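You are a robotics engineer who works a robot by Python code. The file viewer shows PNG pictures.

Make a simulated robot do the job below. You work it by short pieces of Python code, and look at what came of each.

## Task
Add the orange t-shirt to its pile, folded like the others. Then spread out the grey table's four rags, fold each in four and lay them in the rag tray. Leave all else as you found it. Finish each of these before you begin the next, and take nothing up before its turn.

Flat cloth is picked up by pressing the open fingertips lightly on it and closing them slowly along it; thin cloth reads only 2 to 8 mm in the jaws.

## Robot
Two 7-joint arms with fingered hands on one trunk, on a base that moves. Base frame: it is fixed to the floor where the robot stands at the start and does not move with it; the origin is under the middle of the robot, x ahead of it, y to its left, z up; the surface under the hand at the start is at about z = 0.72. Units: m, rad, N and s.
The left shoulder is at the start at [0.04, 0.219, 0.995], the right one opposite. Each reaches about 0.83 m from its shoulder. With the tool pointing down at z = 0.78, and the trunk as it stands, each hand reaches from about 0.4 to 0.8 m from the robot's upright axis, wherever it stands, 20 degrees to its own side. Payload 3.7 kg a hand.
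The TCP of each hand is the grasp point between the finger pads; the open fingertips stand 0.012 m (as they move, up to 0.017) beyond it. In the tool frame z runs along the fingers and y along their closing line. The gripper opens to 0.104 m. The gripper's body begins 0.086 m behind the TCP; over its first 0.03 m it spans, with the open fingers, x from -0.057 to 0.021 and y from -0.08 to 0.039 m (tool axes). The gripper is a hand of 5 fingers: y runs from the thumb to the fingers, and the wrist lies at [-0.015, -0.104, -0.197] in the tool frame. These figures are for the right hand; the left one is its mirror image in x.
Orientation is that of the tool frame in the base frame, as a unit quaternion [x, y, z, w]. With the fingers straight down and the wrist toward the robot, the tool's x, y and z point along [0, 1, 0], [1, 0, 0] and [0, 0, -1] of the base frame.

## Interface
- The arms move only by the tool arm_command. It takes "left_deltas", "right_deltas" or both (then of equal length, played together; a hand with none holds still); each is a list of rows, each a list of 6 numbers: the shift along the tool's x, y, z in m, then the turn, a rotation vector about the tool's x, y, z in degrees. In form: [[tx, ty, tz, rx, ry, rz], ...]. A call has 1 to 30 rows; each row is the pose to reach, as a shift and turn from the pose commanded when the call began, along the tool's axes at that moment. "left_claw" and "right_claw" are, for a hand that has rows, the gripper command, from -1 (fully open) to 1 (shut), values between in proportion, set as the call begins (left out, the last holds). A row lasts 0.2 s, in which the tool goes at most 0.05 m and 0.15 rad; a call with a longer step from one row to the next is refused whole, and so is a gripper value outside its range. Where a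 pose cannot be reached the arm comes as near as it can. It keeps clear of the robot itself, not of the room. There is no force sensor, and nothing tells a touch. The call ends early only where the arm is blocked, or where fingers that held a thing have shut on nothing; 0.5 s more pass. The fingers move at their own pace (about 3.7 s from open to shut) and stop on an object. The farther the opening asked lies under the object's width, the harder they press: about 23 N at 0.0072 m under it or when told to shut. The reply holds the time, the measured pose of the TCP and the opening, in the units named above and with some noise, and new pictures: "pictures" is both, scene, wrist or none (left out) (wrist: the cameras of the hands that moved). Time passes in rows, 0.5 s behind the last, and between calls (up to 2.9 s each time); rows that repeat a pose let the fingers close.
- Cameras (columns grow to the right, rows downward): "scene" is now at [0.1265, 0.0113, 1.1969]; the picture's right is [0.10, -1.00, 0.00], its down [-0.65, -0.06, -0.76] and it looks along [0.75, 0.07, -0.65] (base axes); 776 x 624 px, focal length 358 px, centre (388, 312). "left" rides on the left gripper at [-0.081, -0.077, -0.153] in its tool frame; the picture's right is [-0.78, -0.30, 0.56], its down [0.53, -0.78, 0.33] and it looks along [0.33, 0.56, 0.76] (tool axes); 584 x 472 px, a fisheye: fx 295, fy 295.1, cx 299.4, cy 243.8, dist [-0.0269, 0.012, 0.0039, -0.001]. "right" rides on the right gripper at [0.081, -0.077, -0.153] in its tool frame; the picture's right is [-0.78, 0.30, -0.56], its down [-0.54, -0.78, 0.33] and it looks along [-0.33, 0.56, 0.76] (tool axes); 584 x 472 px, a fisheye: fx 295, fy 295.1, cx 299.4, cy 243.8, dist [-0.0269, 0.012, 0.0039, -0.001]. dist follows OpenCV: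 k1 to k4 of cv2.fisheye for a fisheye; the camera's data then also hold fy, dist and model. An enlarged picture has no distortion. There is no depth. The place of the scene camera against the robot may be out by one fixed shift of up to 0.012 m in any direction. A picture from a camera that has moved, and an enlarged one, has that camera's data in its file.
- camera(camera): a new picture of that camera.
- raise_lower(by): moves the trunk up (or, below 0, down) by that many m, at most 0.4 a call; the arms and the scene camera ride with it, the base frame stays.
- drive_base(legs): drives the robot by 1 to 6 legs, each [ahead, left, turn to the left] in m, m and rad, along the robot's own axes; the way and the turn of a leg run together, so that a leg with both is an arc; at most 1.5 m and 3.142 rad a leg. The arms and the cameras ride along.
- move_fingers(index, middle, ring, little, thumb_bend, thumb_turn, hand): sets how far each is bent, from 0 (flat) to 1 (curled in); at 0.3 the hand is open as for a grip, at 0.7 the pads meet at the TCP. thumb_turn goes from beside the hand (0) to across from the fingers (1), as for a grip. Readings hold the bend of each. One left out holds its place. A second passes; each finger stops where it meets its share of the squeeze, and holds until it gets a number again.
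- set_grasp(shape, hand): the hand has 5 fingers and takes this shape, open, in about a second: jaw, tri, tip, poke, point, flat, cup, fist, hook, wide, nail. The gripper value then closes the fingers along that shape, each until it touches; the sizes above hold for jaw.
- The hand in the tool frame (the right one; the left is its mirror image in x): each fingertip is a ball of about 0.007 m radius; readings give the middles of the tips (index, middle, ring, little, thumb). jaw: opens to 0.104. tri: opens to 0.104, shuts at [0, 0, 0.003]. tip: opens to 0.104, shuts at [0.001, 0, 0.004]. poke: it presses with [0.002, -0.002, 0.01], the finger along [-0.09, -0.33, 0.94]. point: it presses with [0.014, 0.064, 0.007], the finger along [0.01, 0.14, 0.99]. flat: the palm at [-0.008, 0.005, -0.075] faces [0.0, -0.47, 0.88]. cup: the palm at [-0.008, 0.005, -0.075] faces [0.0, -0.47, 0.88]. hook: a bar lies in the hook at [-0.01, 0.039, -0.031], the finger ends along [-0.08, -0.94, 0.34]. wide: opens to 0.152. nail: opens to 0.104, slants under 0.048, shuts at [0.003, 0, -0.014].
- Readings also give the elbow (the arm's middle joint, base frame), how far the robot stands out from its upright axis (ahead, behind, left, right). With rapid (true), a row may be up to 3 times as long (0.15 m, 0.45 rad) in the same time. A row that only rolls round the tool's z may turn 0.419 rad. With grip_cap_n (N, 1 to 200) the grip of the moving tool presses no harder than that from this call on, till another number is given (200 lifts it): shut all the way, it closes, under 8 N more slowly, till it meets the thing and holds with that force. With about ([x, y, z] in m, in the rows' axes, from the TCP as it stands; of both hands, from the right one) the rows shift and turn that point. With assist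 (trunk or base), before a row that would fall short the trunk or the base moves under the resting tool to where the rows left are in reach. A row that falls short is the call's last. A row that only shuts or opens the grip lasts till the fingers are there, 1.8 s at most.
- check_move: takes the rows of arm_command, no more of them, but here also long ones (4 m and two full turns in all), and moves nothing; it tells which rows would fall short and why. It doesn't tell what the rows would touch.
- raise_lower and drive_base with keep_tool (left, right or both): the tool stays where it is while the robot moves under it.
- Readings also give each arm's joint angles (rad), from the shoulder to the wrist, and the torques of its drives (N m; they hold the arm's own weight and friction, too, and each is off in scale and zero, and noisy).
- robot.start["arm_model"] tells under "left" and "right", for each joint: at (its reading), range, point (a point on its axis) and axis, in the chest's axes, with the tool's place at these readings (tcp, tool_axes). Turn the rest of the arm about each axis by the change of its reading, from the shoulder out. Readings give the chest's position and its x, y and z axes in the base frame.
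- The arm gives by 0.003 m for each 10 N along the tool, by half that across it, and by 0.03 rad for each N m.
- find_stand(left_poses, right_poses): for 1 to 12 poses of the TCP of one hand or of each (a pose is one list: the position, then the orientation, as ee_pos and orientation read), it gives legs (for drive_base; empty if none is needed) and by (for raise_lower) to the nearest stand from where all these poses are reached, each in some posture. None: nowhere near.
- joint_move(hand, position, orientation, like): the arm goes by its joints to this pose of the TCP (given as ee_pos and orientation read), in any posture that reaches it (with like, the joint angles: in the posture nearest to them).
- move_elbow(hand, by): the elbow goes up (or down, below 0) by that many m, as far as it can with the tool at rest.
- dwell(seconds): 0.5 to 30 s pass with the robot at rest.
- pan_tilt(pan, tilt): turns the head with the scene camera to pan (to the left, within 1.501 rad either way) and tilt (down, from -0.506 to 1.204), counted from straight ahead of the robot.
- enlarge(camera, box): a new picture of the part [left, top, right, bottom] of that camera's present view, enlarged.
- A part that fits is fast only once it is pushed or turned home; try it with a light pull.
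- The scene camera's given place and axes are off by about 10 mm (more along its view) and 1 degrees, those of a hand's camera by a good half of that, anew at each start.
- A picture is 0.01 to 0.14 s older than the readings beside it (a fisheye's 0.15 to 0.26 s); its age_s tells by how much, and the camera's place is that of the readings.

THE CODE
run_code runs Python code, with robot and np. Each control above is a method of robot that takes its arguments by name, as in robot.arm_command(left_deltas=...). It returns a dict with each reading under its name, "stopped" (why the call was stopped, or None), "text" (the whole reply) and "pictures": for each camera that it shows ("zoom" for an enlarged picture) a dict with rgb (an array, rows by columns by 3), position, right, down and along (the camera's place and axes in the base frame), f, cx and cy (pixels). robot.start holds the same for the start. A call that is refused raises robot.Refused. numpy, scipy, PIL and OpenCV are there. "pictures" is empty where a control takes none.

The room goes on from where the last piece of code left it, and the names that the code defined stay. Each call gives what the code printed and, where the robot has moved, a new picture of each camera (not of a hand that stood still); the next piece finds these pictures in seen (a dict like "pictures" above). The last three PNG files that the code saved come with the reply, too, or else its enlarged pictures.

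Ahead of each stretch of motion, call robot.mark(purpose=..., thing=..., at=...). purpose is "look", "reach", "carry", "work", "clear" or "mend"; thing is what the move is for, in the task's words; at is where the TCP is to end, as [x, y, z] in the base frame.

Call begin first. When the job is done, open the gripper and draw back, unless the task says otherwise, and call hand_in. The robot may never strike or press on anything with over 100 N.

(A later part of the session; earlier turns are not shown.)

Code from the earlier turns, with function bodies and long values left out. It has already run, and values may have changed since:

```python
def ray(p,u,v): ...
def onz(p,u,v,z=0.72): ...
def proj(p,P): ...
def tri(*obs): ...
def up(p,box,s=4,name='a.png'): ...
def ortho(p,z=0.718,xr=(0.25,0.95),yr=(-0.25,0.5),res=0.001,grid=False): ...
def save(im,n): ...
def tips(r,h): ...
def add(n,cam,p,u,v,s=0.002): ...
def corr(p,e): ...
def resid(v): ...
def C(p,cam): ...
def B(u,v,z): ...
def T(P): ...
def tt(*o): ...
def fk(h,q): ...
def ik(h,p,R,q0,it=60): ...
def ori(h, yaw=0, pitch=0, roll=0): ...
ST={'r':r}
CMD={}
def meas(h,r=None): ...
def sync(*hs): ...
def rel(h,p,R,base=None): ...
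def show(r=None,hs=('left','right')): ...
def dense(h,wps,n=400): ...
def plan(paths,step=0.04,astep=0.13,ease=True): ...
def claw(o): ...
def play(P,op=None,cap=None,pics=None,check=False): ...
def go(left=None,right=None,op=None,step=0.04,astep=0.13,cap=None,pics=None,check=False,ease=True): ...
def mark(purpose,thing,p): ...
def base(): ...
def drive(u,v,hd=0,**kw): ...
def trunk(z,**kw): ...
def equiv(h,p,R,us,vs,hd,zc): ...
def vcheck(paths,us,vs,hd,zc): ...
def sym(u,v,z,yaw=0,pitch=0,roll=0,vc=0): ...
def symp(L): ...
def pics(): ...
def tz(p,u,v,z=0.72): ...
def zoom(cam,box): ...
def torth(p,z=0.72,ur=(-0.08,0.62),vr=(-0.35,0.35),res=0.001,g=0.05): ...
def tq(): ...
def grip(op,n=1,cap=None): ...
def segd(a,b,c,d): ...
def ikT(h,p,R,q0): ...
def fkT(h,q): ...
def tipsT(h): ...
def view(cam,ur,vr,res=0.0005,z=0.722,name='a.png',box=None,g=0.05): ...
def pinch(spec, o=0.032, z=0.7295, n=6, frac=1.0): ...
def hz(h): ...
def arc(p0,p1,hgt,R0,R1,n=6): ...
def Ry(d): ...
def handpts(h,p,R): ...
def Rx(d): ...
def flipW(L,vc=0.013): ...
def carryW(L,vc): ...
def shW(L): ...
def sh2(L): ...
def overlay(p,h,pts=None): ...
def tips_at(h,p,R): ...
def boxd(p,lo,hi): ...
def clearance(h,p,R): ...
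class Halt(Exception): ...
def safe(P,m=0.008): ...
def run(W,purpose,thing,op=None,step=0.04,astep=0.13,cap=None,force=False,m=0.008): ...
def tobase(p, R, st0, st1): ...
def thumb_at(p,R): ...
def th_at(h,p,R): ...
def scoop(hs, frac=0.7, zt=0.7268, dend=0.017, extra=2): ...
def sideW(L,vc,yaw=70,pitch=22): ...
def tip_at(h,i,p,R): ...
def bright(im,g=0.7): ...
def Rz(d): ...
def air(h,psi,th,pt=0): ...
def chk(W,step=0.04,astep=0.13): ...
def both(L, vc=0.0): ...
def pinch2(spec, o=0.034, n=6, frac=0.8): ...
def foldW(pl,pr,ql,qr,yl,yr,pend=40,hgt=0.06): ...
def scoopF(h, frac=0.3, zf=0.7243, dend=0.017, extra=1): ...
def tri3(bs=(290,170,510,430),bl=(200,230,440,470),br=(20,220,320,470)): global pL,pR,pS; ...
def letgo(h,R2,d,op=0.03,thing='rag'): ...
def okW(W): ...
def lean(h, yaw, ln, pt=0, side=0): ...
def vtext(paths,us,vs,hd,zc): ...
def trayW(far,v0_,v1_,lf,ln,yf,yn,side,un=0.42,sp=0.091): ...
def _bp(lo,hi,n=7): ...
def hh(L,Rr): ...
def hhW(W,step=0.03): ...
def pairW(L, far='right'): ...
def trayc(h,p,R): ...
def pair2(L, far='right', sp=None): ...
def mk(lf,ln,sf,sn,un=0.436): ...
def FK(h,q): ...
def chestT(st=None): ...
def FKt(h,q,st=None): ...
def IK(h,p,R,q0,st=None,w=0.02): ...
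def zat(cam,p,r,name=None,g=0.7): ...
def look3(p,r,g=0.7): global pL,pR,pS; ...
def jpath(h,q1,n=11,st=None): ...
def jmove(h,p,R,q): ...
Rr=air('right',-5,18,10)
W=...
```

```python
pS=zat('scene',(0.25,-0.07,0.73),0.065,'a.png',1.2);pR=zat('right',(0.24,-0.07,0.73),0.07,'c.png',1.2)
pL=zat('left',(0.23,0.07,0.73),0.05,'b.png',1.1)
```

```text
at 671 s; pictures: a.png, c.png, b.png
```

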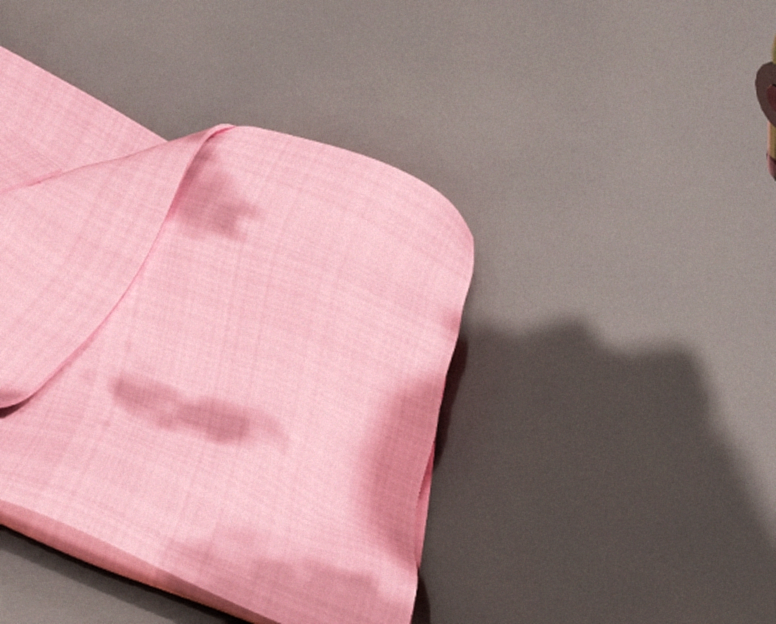

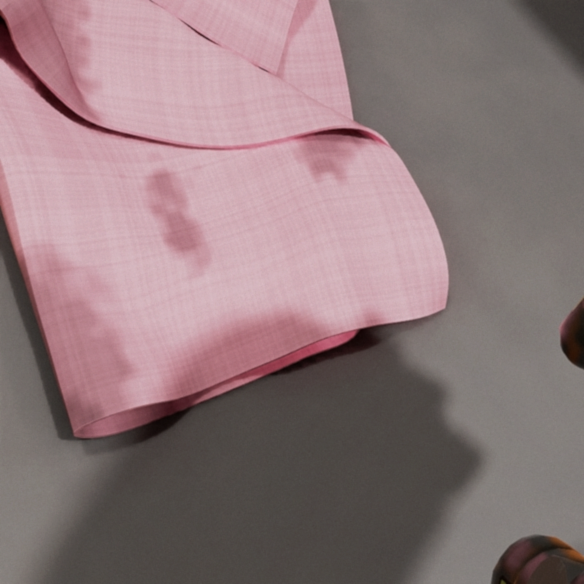

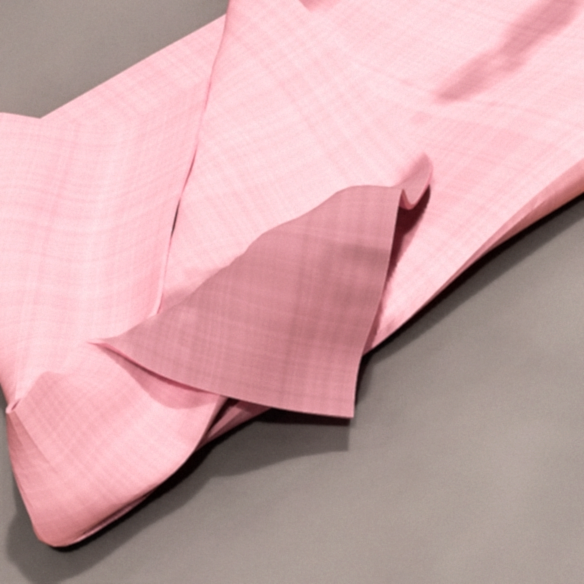

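```python
print('F',tt((pS,473,238),(pR,446,308)),tz(pR,446,308,0.721))
print('low corner',tz(pR,358,335,0.722),'top edge above it',tt((pS,459,335),(pR,352,329)))
print('far edge',tz(pR,440,240,0.73),tt((pS,232,125),(pR,388,142)))
pL1=pL
pS=zat('scene',(0.23,0.07,0.73),0.05,'a.png',1.1);pR=zat('right',(0.23,0.07,0.73),0.05,'c.png',1.1)
```

```text
F (array([ 0.2851, -0.0939,  0.7121]), array([0.0012, 0.0012])) [ 0.2768 -0.0953  0.721 ]
low corner [ 0.2434 -0.0862  0.722 ] top edge above it (array([ 0.2404, -0.0846,  0.7319]), array([0.003, 0.003]))
far edge [ 0.287  -0.0765  0.73  ] (array([ 0.3043, -0.035 ,  0.7251]), array([0.0014, 0.0014]))
at 671 s; pictures: a.png, c.png
```

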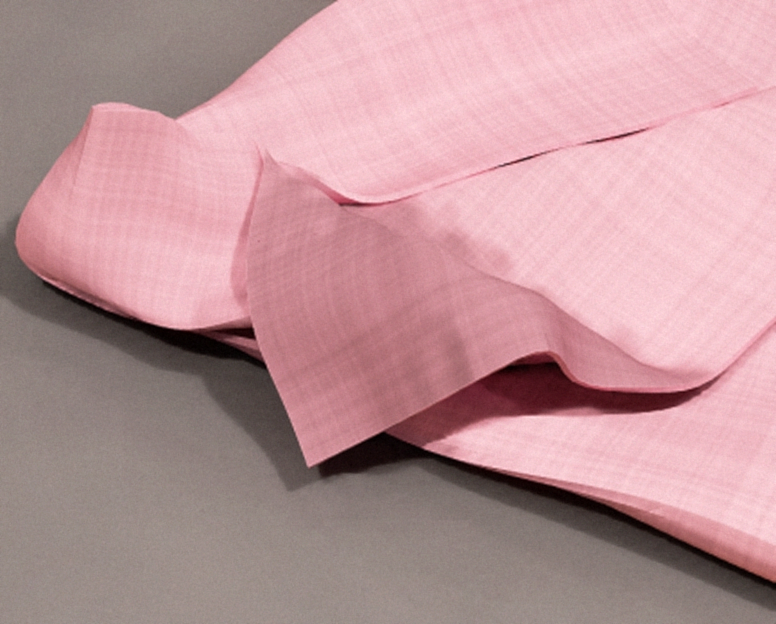

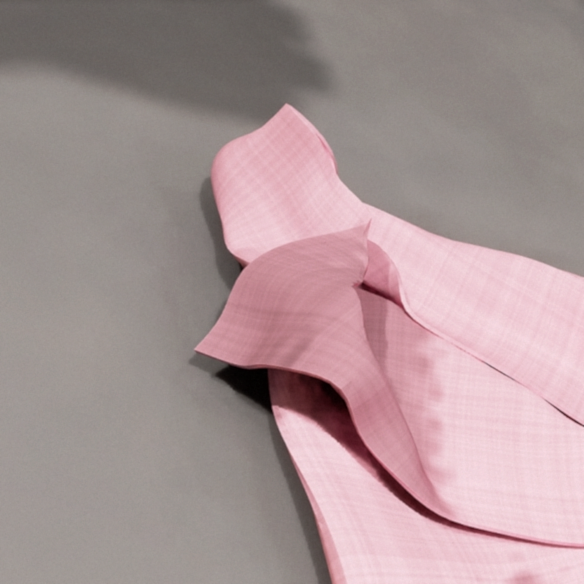

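```python
print('T',tt((pS,308,467),(pL,353,418),(pR,194,349)))
print('ridge left',tt((pS,260,147),(pL,90,341),(pR,370,220)))
print('ridge right',tt((pS,548,352),(pL,401,190),(pR,335,386)))
print('mid left edge',tt((pS,250,300),(pR,243,265)))
print('near fold',tz(pS,385,432,0.725),tz(pS,262,360,0.725))
```

```text
T (array([0.201 , 0.0823, 0.7222]), array([0.0018, 0.0002, 0.0019]))
ridge left (array([0.255 , 0.0965, 0.7402]), array([0.0014, 0.0003, 0.0017]))
ridge right (array([0.2103, 0.042 , 0.7483]), array([0.0013, 0.0009, 0.0021]))
mid left edge (array([0.2221, 0.0946, 0.7355]), array([0.0042, 0.0042]))
near fold [0.2092 0.07   0.725 ] [0.2221 0.0931 0.725 ]
at 671 s; pictures: none, as the robot has not moved
```

```python
RLg=ori('left',18,22);RRg=ori('right',18,1)
pl=np.array((0.2135,0.072,0.7385));prr=np.array((0.268,-0.076,0.7325))
print(hh((pl,RLg),(prr,RRg)))
W={'left':[((0.2,0.13,0.80),ori('left',24,16)),(pl+[-0.003,0.002,0.028],RLg)],'right':[((0.25,-0.105,0.79),ori('right',20,4)),(prr+[0,0,0.022],RRg)]}
print(hhW(W))
run(W,'reach','pink rag',op={'right':0.025},step=0.03);show()
pS=zat('scene',(0.24,0.0,0.74),0.11,'a.png',1.0);pL=zat('left',(0.215,0.07,0.735),0.05,'b.png',1.0);pR=zat('right',(0.268,-0.076,0.73),0.05,'c.png',1.0)
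print(tipsT('left')[[0,1,4]],tipsT('right')[[0,1,4]])
```

```text
0.05095753486930098
[0.27  0.218 0.168 0.123 0.088 0.063 0.05 ]
left p [0.2126 0.0704 0.7661] err [ 2.1 -3.6 -0.4] ang 0.3 open 0.0278 q [0.86, 0.639, -1.403, 1.951, -0.01, -1.031, 1.262] elb [-0.047   0.4122  0.936 ]
right p [ 0.2688 -0.0767  0.7546] err [ 0.8 -0.7  0.1] ang 0.1 open 0.0262 q [1.126, 0.593, -1.445, 1.606, 0.7, -0.979, 0.876] elb [-0.0015 -0.3601  0.9921]
t 673.5 stopped None chest [-0.2877  0.0196  1.1066]
[[0.2305 0.0584 0.7699]
 [0.2368 0.0738 0.7709]
 [0.1945 0.0763 0.7548]] [[ 0.2861 -0.0648  0.7513]
 [ 0.2907 -0.0812  0.7518]
 [ 0.2492 -0.083   0.7512]]
at 674 s; pictures: scene, right, left, a.png, b.png, c.png
```

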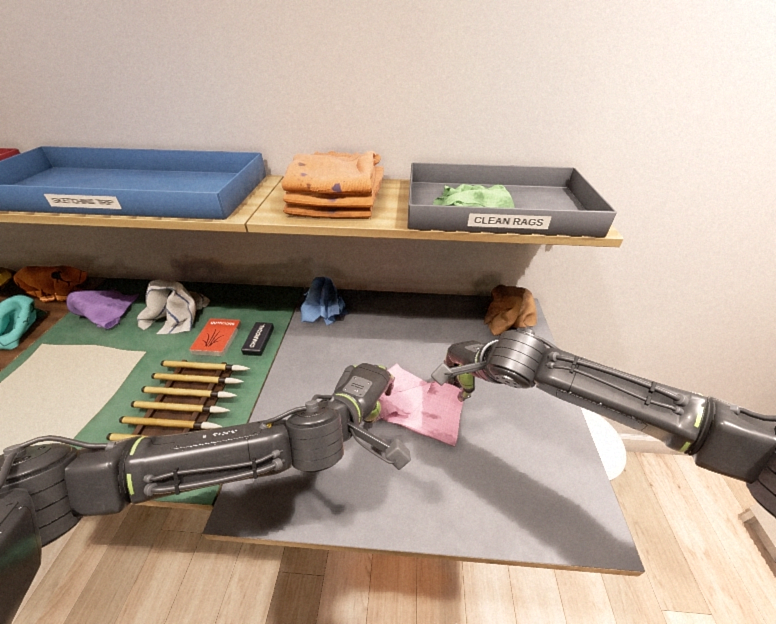

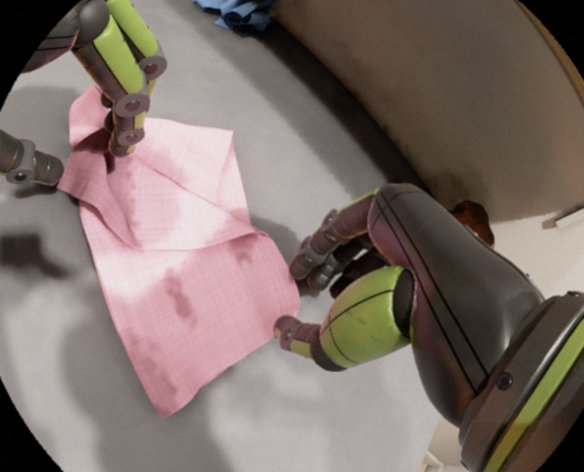

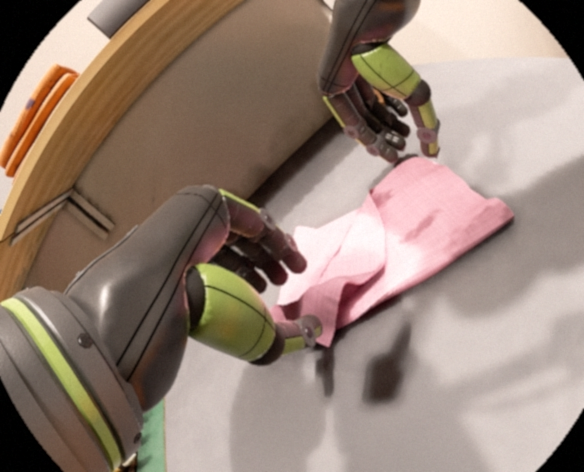

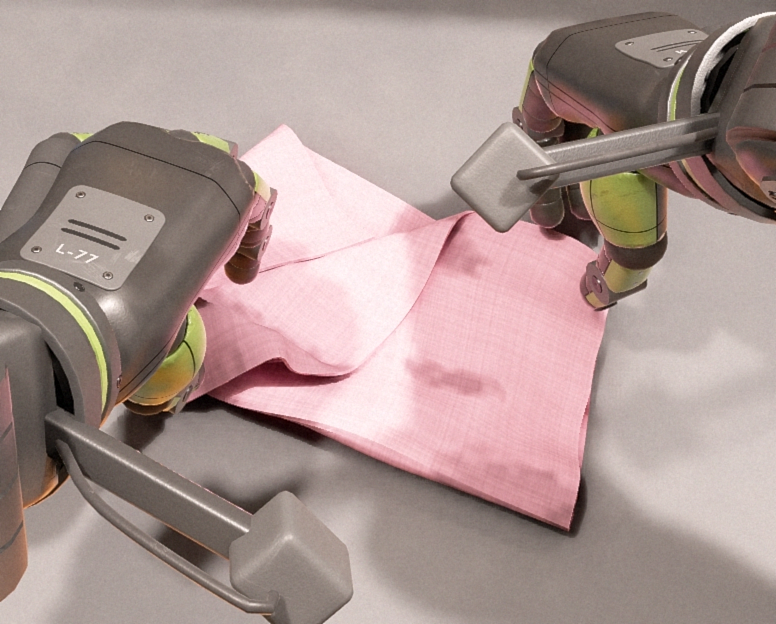

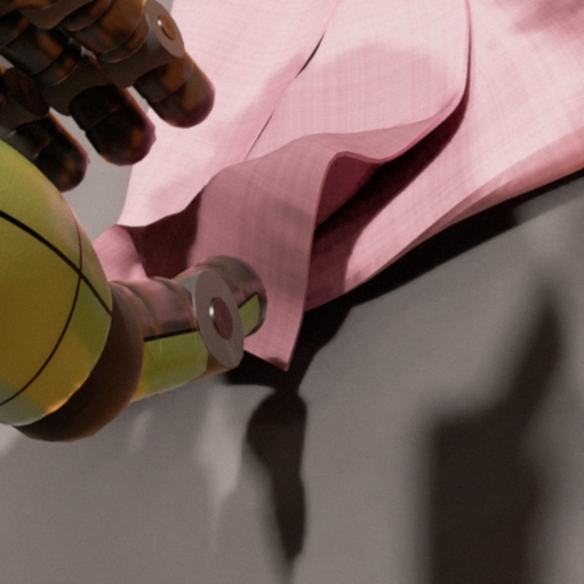

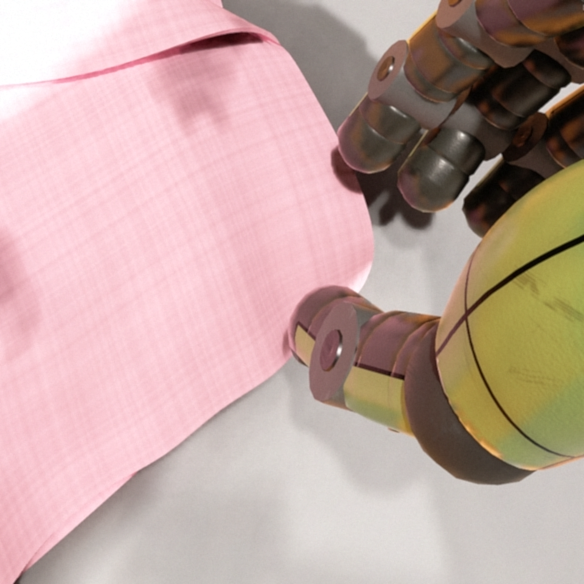

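```python
for q,z in (((372,265),0.722),((355,190),0.73),((335,130),0.73),((290,360),0.728),((215,412),0.732)): print(tz(pR,*q,z))
print('T',tz(pL,287,371,0.724),tz(pL,305,290,0.732),tz(pL,335,152,0.748))
```

```text
[ 0.285  -0.0915  0.722 ]
[ 0.2903 -0.0741  0.73  ]
[ 0.2975 -0.0609  0.73  ]
[ 0.2507 -0.087   0.728 ]
[ 0.2307 -0.0796  0.732 ]
T [0.2    0.0839 0.724 ] [0.2057 0.069  0.732 ] [0.2128 0.0436 0.748 ]
at 674 s; pictures: none, as the robot has not moved
```

```python
sync()
pl=np.array((0.2125,0.0685,0.7385));prr=np.array((0.271,-0.0745,0.7325))
P=plan({'left':[(pl+[0,0,0.008],RLg),(pl,RLg)],'right':[(prr+[0,0,0.008],RRg),(prr,RRg)]},0.014,0.1,ease=False);play(P);show()
dl=np.array([np.cos(np.radians(-8)),np.sin(np.radians(-8)),0]);dr=RRg[:,1]*[1,1,0]
P={'left':[(pl+dl*0.008*f+[0,0,0.006*f],RLg) for f in (0.1,0.3,0.55,0.8,1,1)],'right':[(prr-dr*0.005*f,RRg) for f in (0.2,0.45,0.7,0.9,1,1)]}
rr=play(P,{'left':0,'right':0},cap=12)
for h in P: print(h,np.array(rr[h+'_fingertips'])[[0,1,4],1])
if all(np.array(rr[h+'_fingertips'])[4,1]<-0.004 for h in P):
    run({'left':[((0.225,0.085,0.81),air('left',-16,8,16))],'right':[((0.255,-0.08,0.80),air('right',-16,8,4))]},'work','pink rag',step=0.025)
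look3((0.24,0.0,0.76),0.12,0.9)
```

```text
left p [0.2122 0.0681 0.7387] err [-0.3 -0.4  0.2] ang 0.3 open 0.0278 q [0.799, 0.614, -1.405, 1.888, -0.087, -0.986, 1.299] elb [-0.0546  0.4054  0.9209]
right p [ 0.2701 -0.0743  0.7331] err [-0.9  0.2  0.6] ang 0.1 open 0.0262 q [1.089, 0.571, -1.45, 1.557, 0.665, -0.939, 0.878] elb [-0.0021 -0.354   0.9811]
t 674.4 stopped None chest [-0.288   0.0195  1.1066]
left [ 0.0035  0.0044 -0.0101]
right [ 0.0037  0.0051 -0.0096]
at 678 s; pictures: scene, right, left, a.png, b.png, c.png
```

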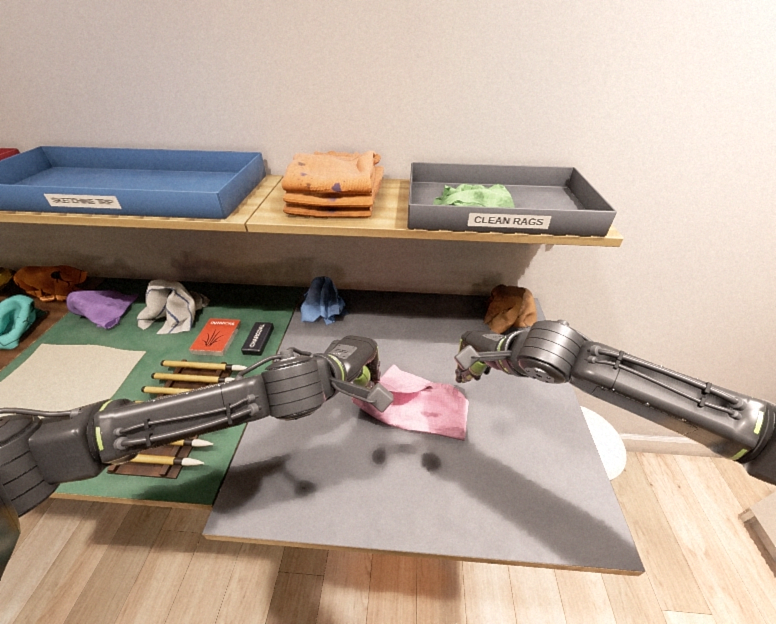

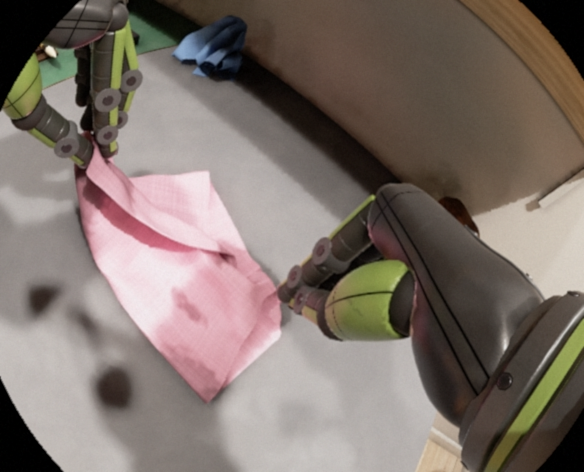

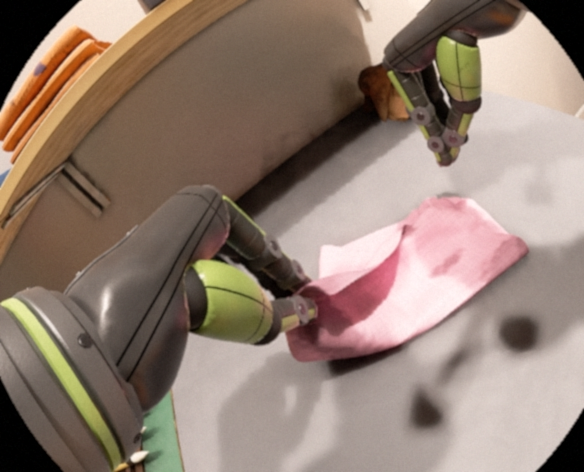

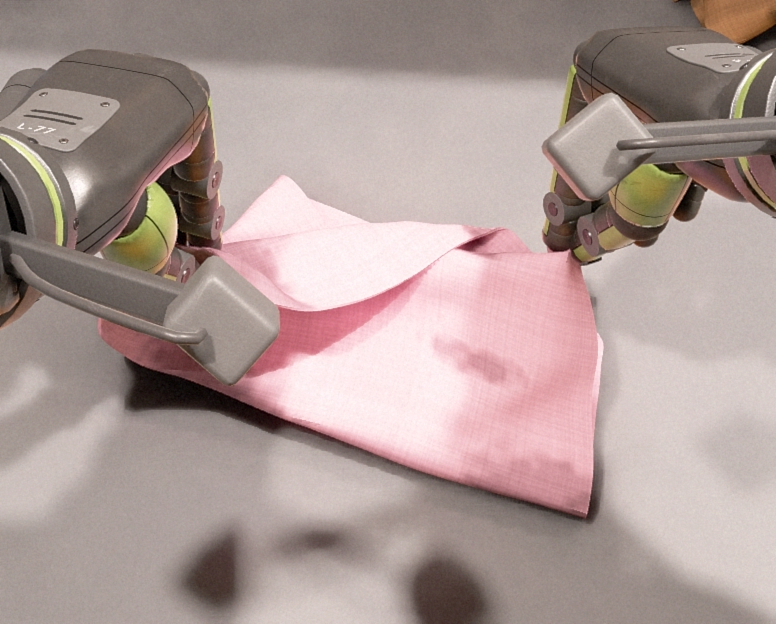

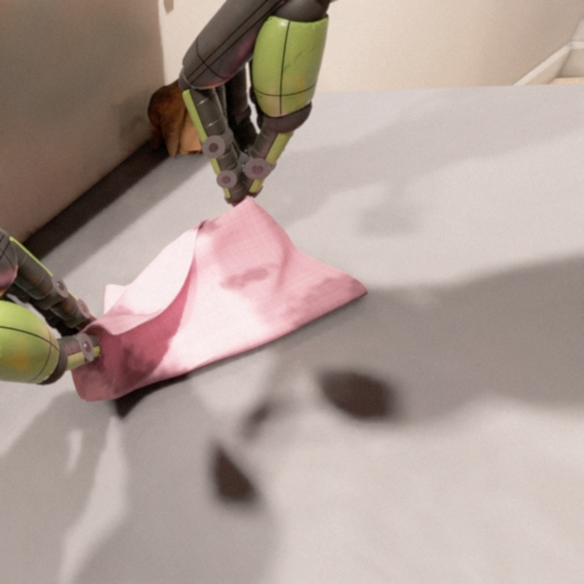

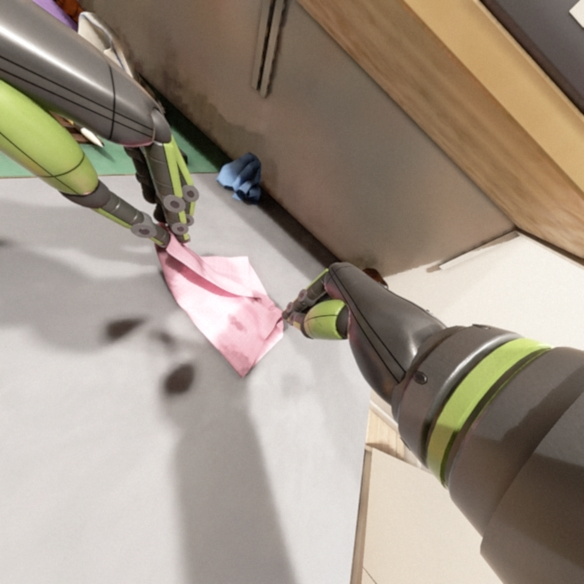

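```python
rr=robot.camera(camera='right');print(rr['text'])
pR=zoom('right',[40,100,320,420]);save(bright(pR['rgb'],1.1),'c.png')
pL=zoom('left',[260,180,540,400]);save(bright(pL['rgb'],1.1),'b.png')
pS=zoom('scene',[340,340,490,450]);save(bright(pS['rgb'],1.1),'a.png')
print(ST['r']['left_fingertips'],ST['r']['right_fingertips'])
```

```text
taken
[[-0.0056, 0.0034, 0.0049], [0.0109, 0.004, 0.0043], [0.028, -0.0014, -0.0002], [0.0431, 0.002, -0.012], [0.0001, -0.0101, 0.0042]] [[0.0081, 0.0029, 0.0041], [-0.0107, 0.0014, 0.0035], [-0.0273, -0.0004, -0.0005], [-0.0426, 0.0015, -0.0122], [-0.0004, -0.0032, 0.0023]]
at 679 s; pictures: c.png, b.png, a.png
```

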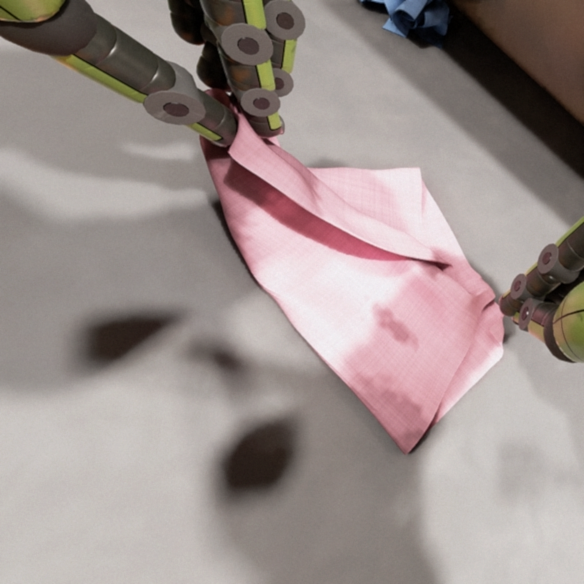

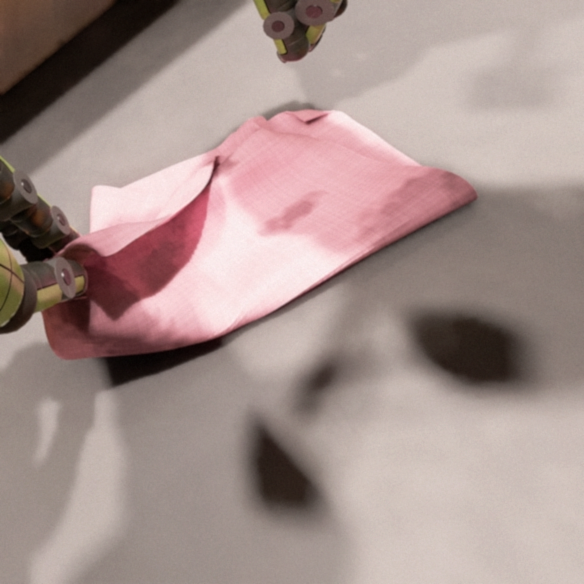

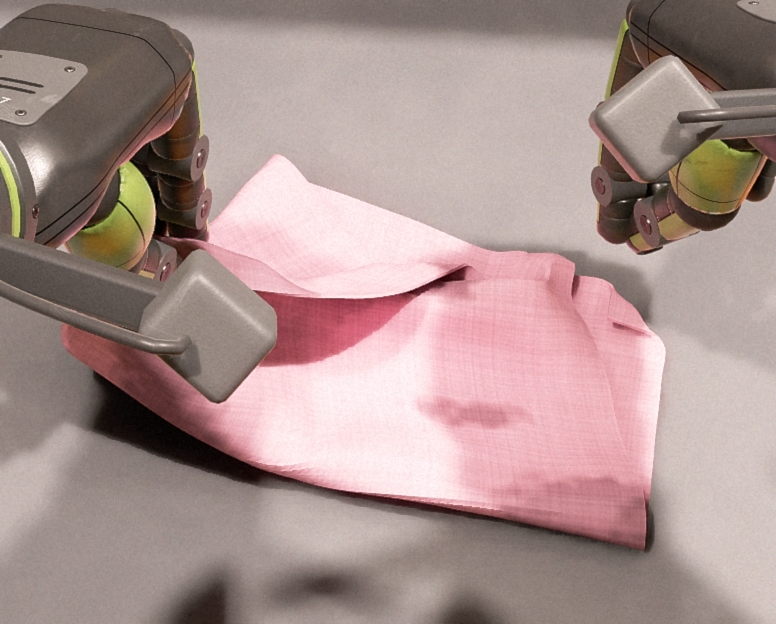

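```python
pS=zat('scene',(0.27,-0.055,0.727),0.04,'a.png',1.3);pL=zat('left',(0.27,-0.055,0.727),0.04,'b.png',1.3);pR=zat('right',(0.262,-0.05,0.727),0.04,'c.png',1.3)
```

```text
at 679 s; pictures: a.png, b.png, c.png
```

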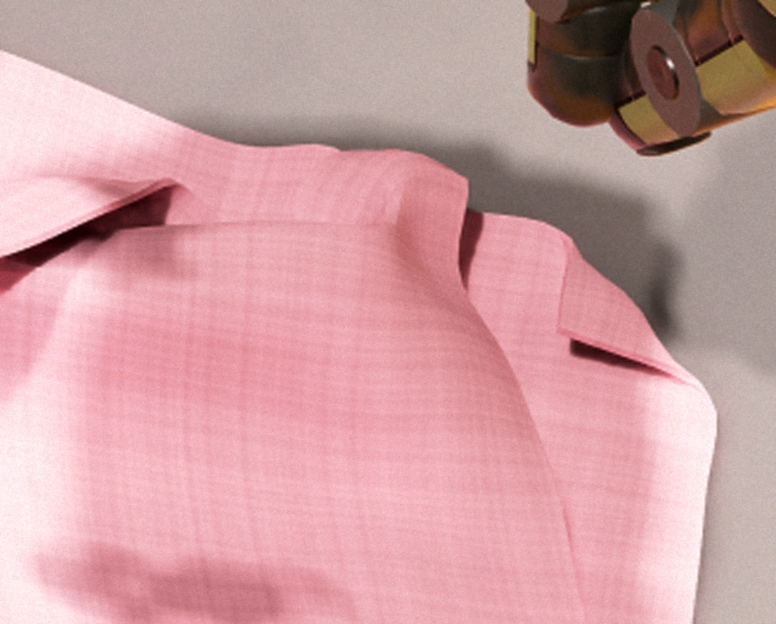

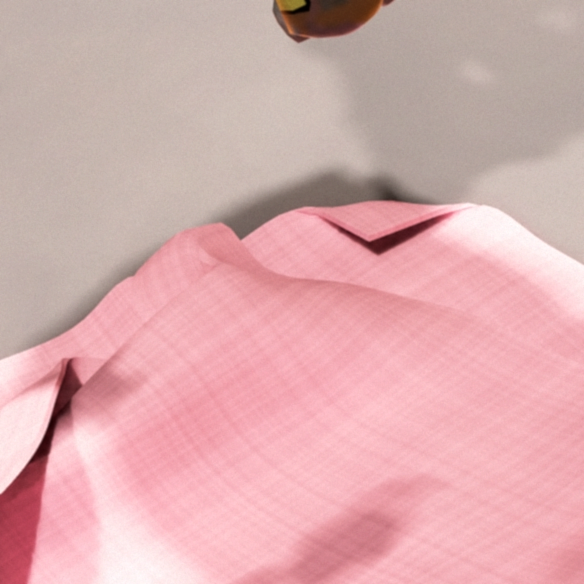

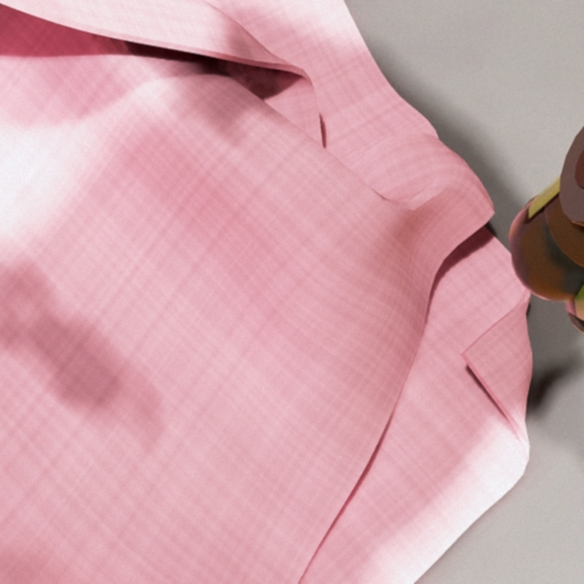

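```python
W={'left':[((0.23,0.075,0.92),air('left',-12,10,17)),((0.235,0.055,1.01),air('left',-10,12,18)),((0.24,0.045,1.075),air('left',-10,14,18))],
   'right':[((0.22,-0.115,0.825),air('right',2,30,4)),((0.19,-0.125,0.85),air('right',20,55,2)),((0.17,-0.115,0.87),air('right',35,76,0))]}
print(hhW(W))
run(W,'work','pink rag',op={'right':0.03},step=0.03,astep=0.12);show()
look3((0.23,0.03,0.92),0.16,0.95)
```

```text
[0.053 0.065 0.079 0.093 0.107 0.123 0.139 0.155 0.172 0.181 0.186 0.191
 0.193]
left p [0.2397 0.0462 1.0756] err [-0.3  1.2  0.6] ang 0.1 open 0.0 q [1.475, 0.515, -1.049, 1.944, 0.84, -1.478, 1.21] elb [0.0335 0.3806 1.0891]
right p [ 0.1691 -0.1158  0.8699] err [-0.9 -0.8 -0.1] ang 0.3 open 0.0269 q [0.0, 0.829, -0.562, 2.25, -0.374, -0.63, 2.499] elb [-0.2318 -0.4261  0.884 ]
t 682.5 stopped None chest [-0.2892  0.0187  1.1058]
at 684 s; pictures: scene, right, left, a.png, b.png, c.png
```

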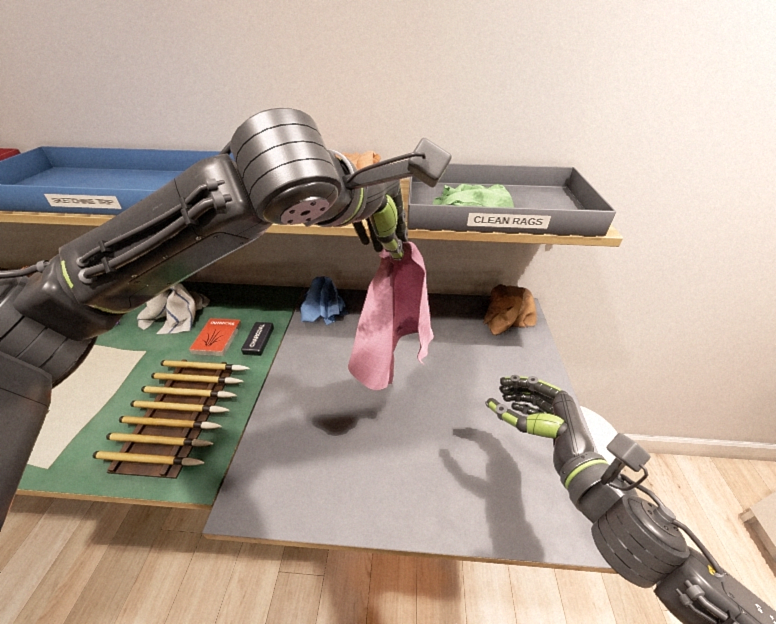

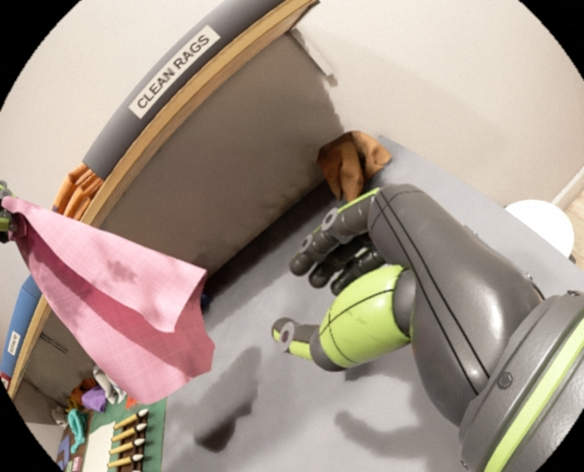

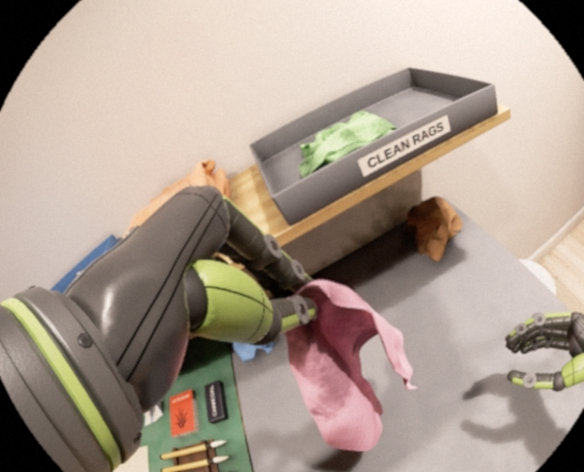

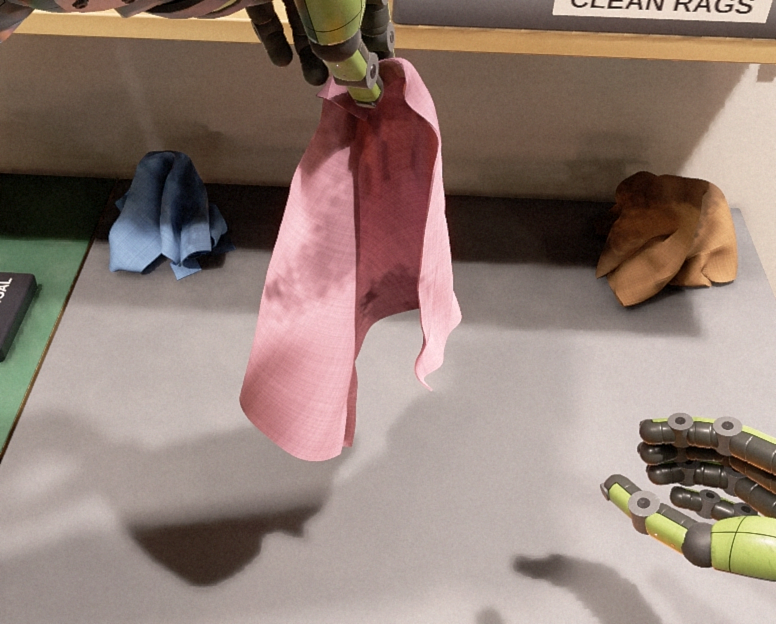

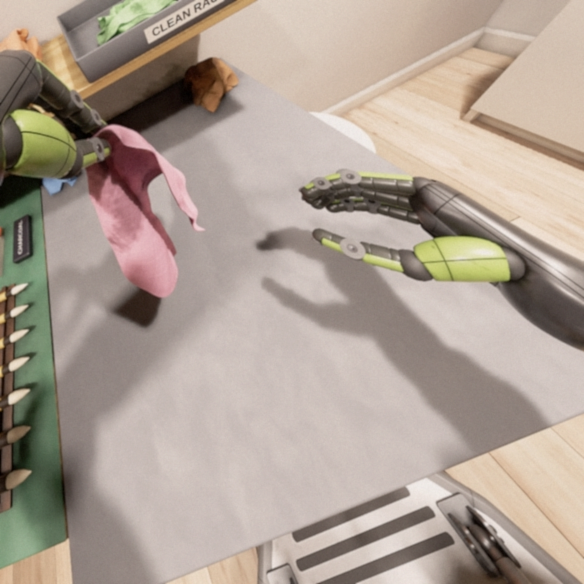

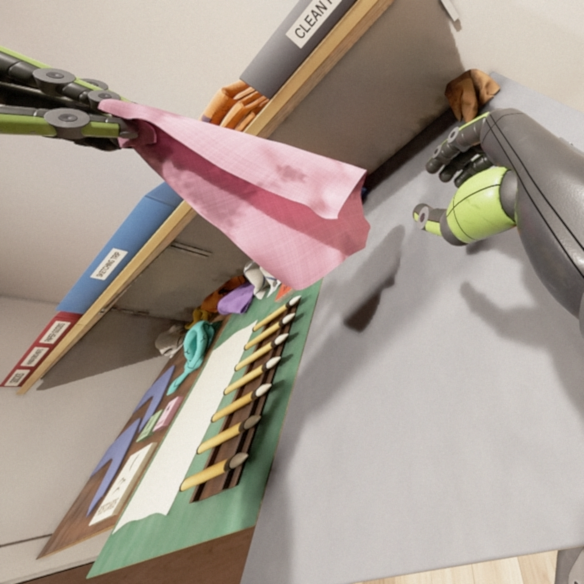

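```python
print('F',tt((pS,432,390),(pL,203,230),(pR,335,219)),'back',tt((pS,462,320),(pR,366,170)))
look3((0.22,0.0,0.89),0.07,0.95)
```

```text
F (array([0.202 , 0.0024, 0.8895]), array([0.0019, 0.0013, 0.003 ])) back (array([ 0.2797, -0.0203,  0.8752]), array([0.0051, 0.0051]))
at 687 s; pictures: a.png, b.png, c.png
```

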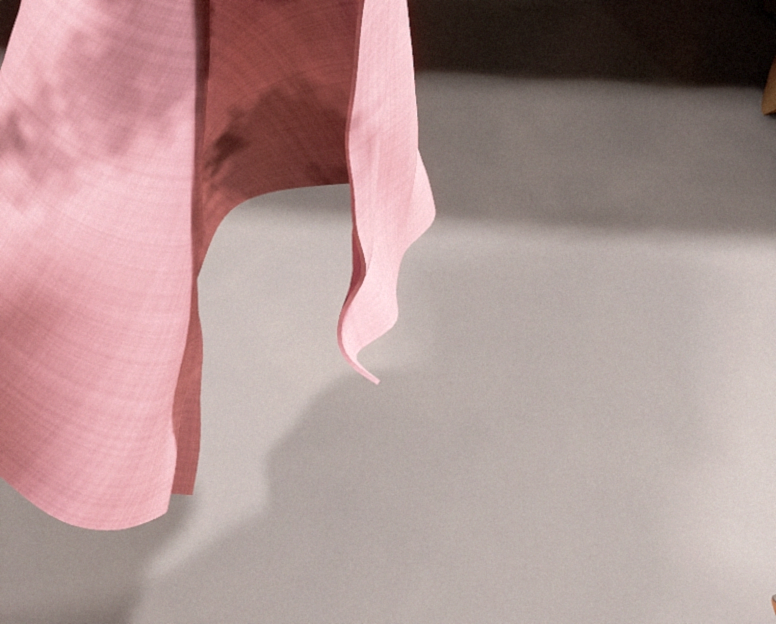

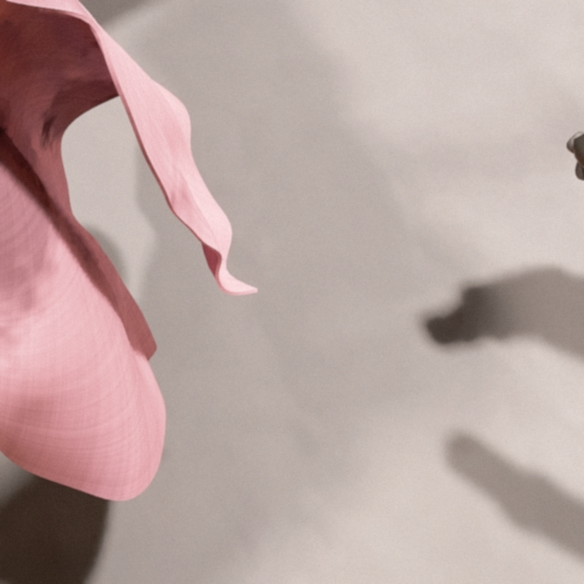

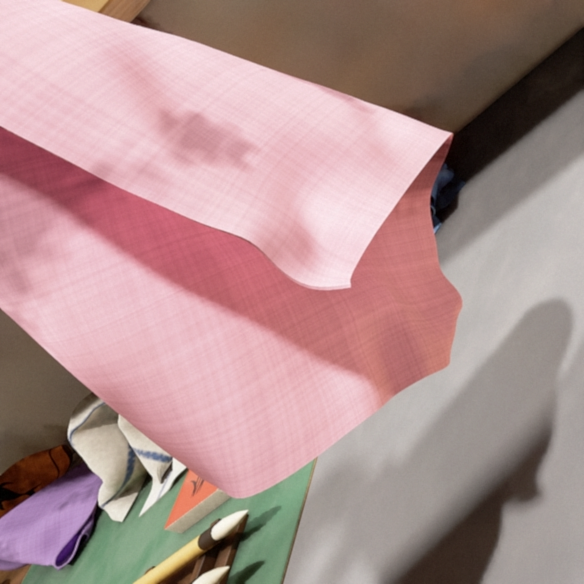

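```python
print('F',tt((pS,379,382),(pL,257,291),(pR,350,287)))
print('curl',tt((pS,338,338),(pL,217,280),(pR,292,277)))
print('kink',tt((pS,352,235),(pL,170,208),(pR,245,238)))
print('bottom edge',tt((pS,397,318),(pL,231,228),(pR,368,240)))
print('back',tt((pS,435,213),(pL,189,115),(pR,452,133)))
```

```text
F (array([0.1972, 0.0033, 0.89  ]), array([0.0005, 0.001 , 0.0007]))
curl (array([0.2003, 0.0141, 0.9045]), array([0.0018, 0.0008, 0.0013]))
kink (array([0.2152, 0.0157, 0.9243]), array([0.0041, 0.0051, 0.0051]))
bottom edge (array([ 0.2173, -0.0005,  0.8906]), array([0.0014, 0.0008, 0.001 ]))
back (array([ 0.2737, -0.0143,  0.873 ]), array([0.0011, 0.0048, 0.0044]))
at 687 s; pictures: none, as the robot has not moved
```

```python
Rg=air('right',74,80,0)
W={'right':[((0.155,-0.04,0.895),air('right',58,79,0)),((0.172,0.008,0.908),Rg),((0.2,0.008,0.908),Rg),((0.223,0.005,0.908),Rg)]}
print(hh(CMD['left'],W['right'][-1]))
run(W,'reach','pink rag',step=0.025,astep=0.1);show(hs=('right',))
look3((0.21,0.005,0.905),0.05,0.95)
```

```text
0.08971729310480084
right p [0.2222 0.0048 0.9081] err [-0.8 -0.2  0.1] ang 0.1 open 0.0269 q [0.353, 0.003, -0.956, 1.859, -1.07, -1.532, 2.552] elb [-0.1293 -0.1831  0.8129]
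t 689.1 stopped None chest [-0.2884  0.0204  1.1056]
at 690 s; pictures: scene, right, a.png, b.png, c.png
```

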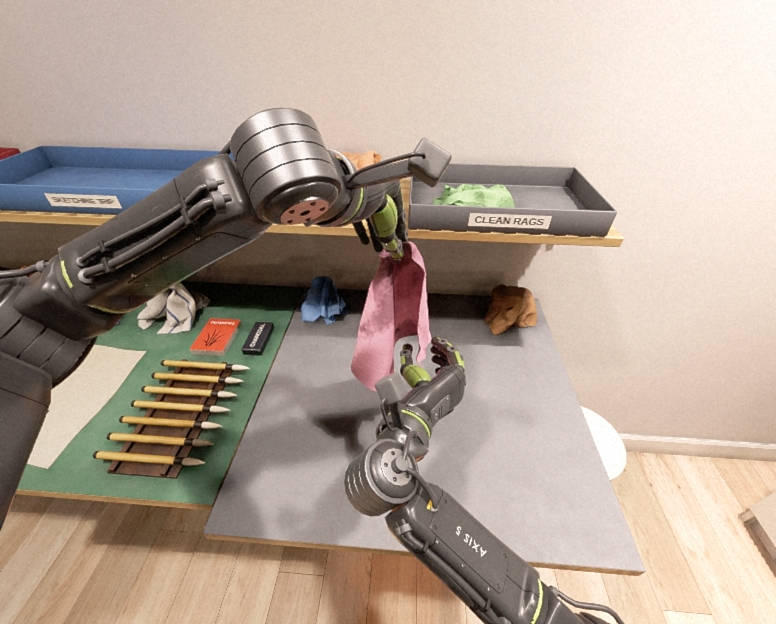

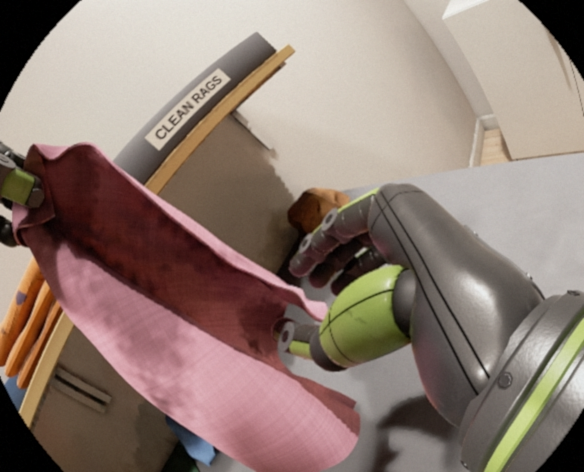

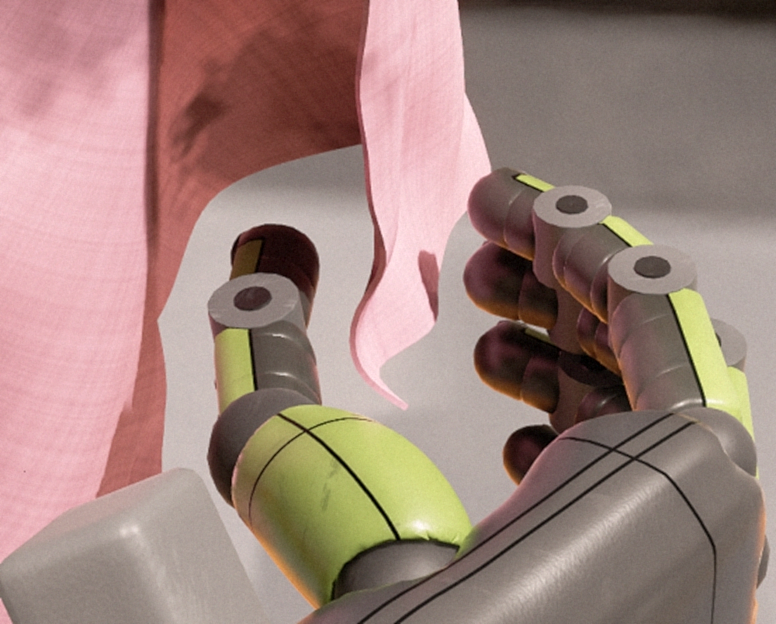

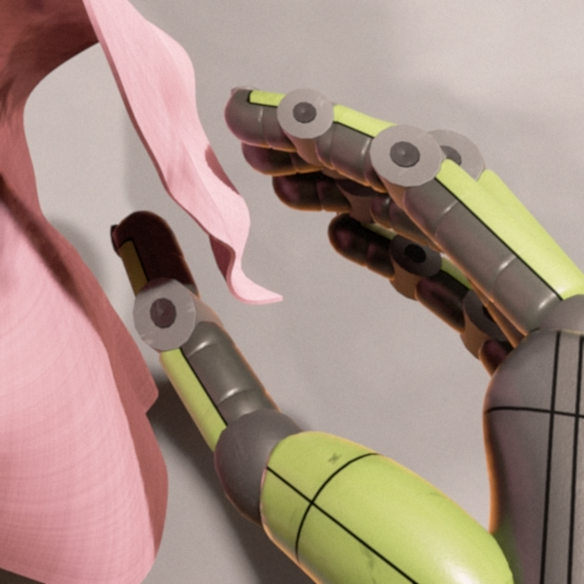

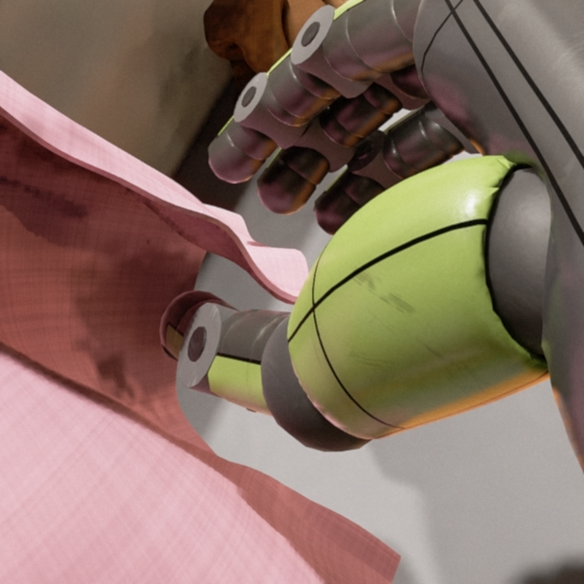

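```python
rr=play({'right':[CMD['right']]},{'right':0},cap=10);f=np.array(rr['right_fingertips']);print(f[[0,1,4],1])
VC=0.01
if f[4,1]<-0.004:
    W=both([(0.15,.095,1.0,-10,20,10)],VC)
    W['left']=[((0.2,0.075,1.05),air('left',-10,17,14))]+W['left']
    W['right']=[((0.19,-0.04,0.945),air('right',35,50,5))]+W['right']
    print(hhW(W))
    run(W,'work','pink rag',step=0.035,astep=0.125);show()
    tri3((280,260,560,500),(230,150,584,470),(20,150,380,460))
```

```text
[ 0.0019  0.0012 -0.0088]
[0.085 0.076 0.071 0.071 0.074 0.067 0.062 0.063 0.065 0.068 0.072 0.078
 0.085 0.094 0.098]
left p [0.1491 0.1061 1.0001] err [-0.9  1.1  0.1] ang 0.2 open 0.0 q [1.244, 0.846, -0.972, 2.313, 0.969, -1.398, 1.312] elb [-0.0364  0.4658  1.046 ]
right p [ 0.1494 -0.0846  1.0005] err [-0.6  0.4  0.5] ang 0.3 open 0.0 q [0.871, 0.623, -0.483, 2.32, 0.876, -1.691, 1.025] elb [-0.037  -0.3767  0.9511]
t 695.0 stopped None chest [-0.2885  0.0198  1.1059]
at 696 s; pictures: scene, right, left, a.png, b.png, c.png
```

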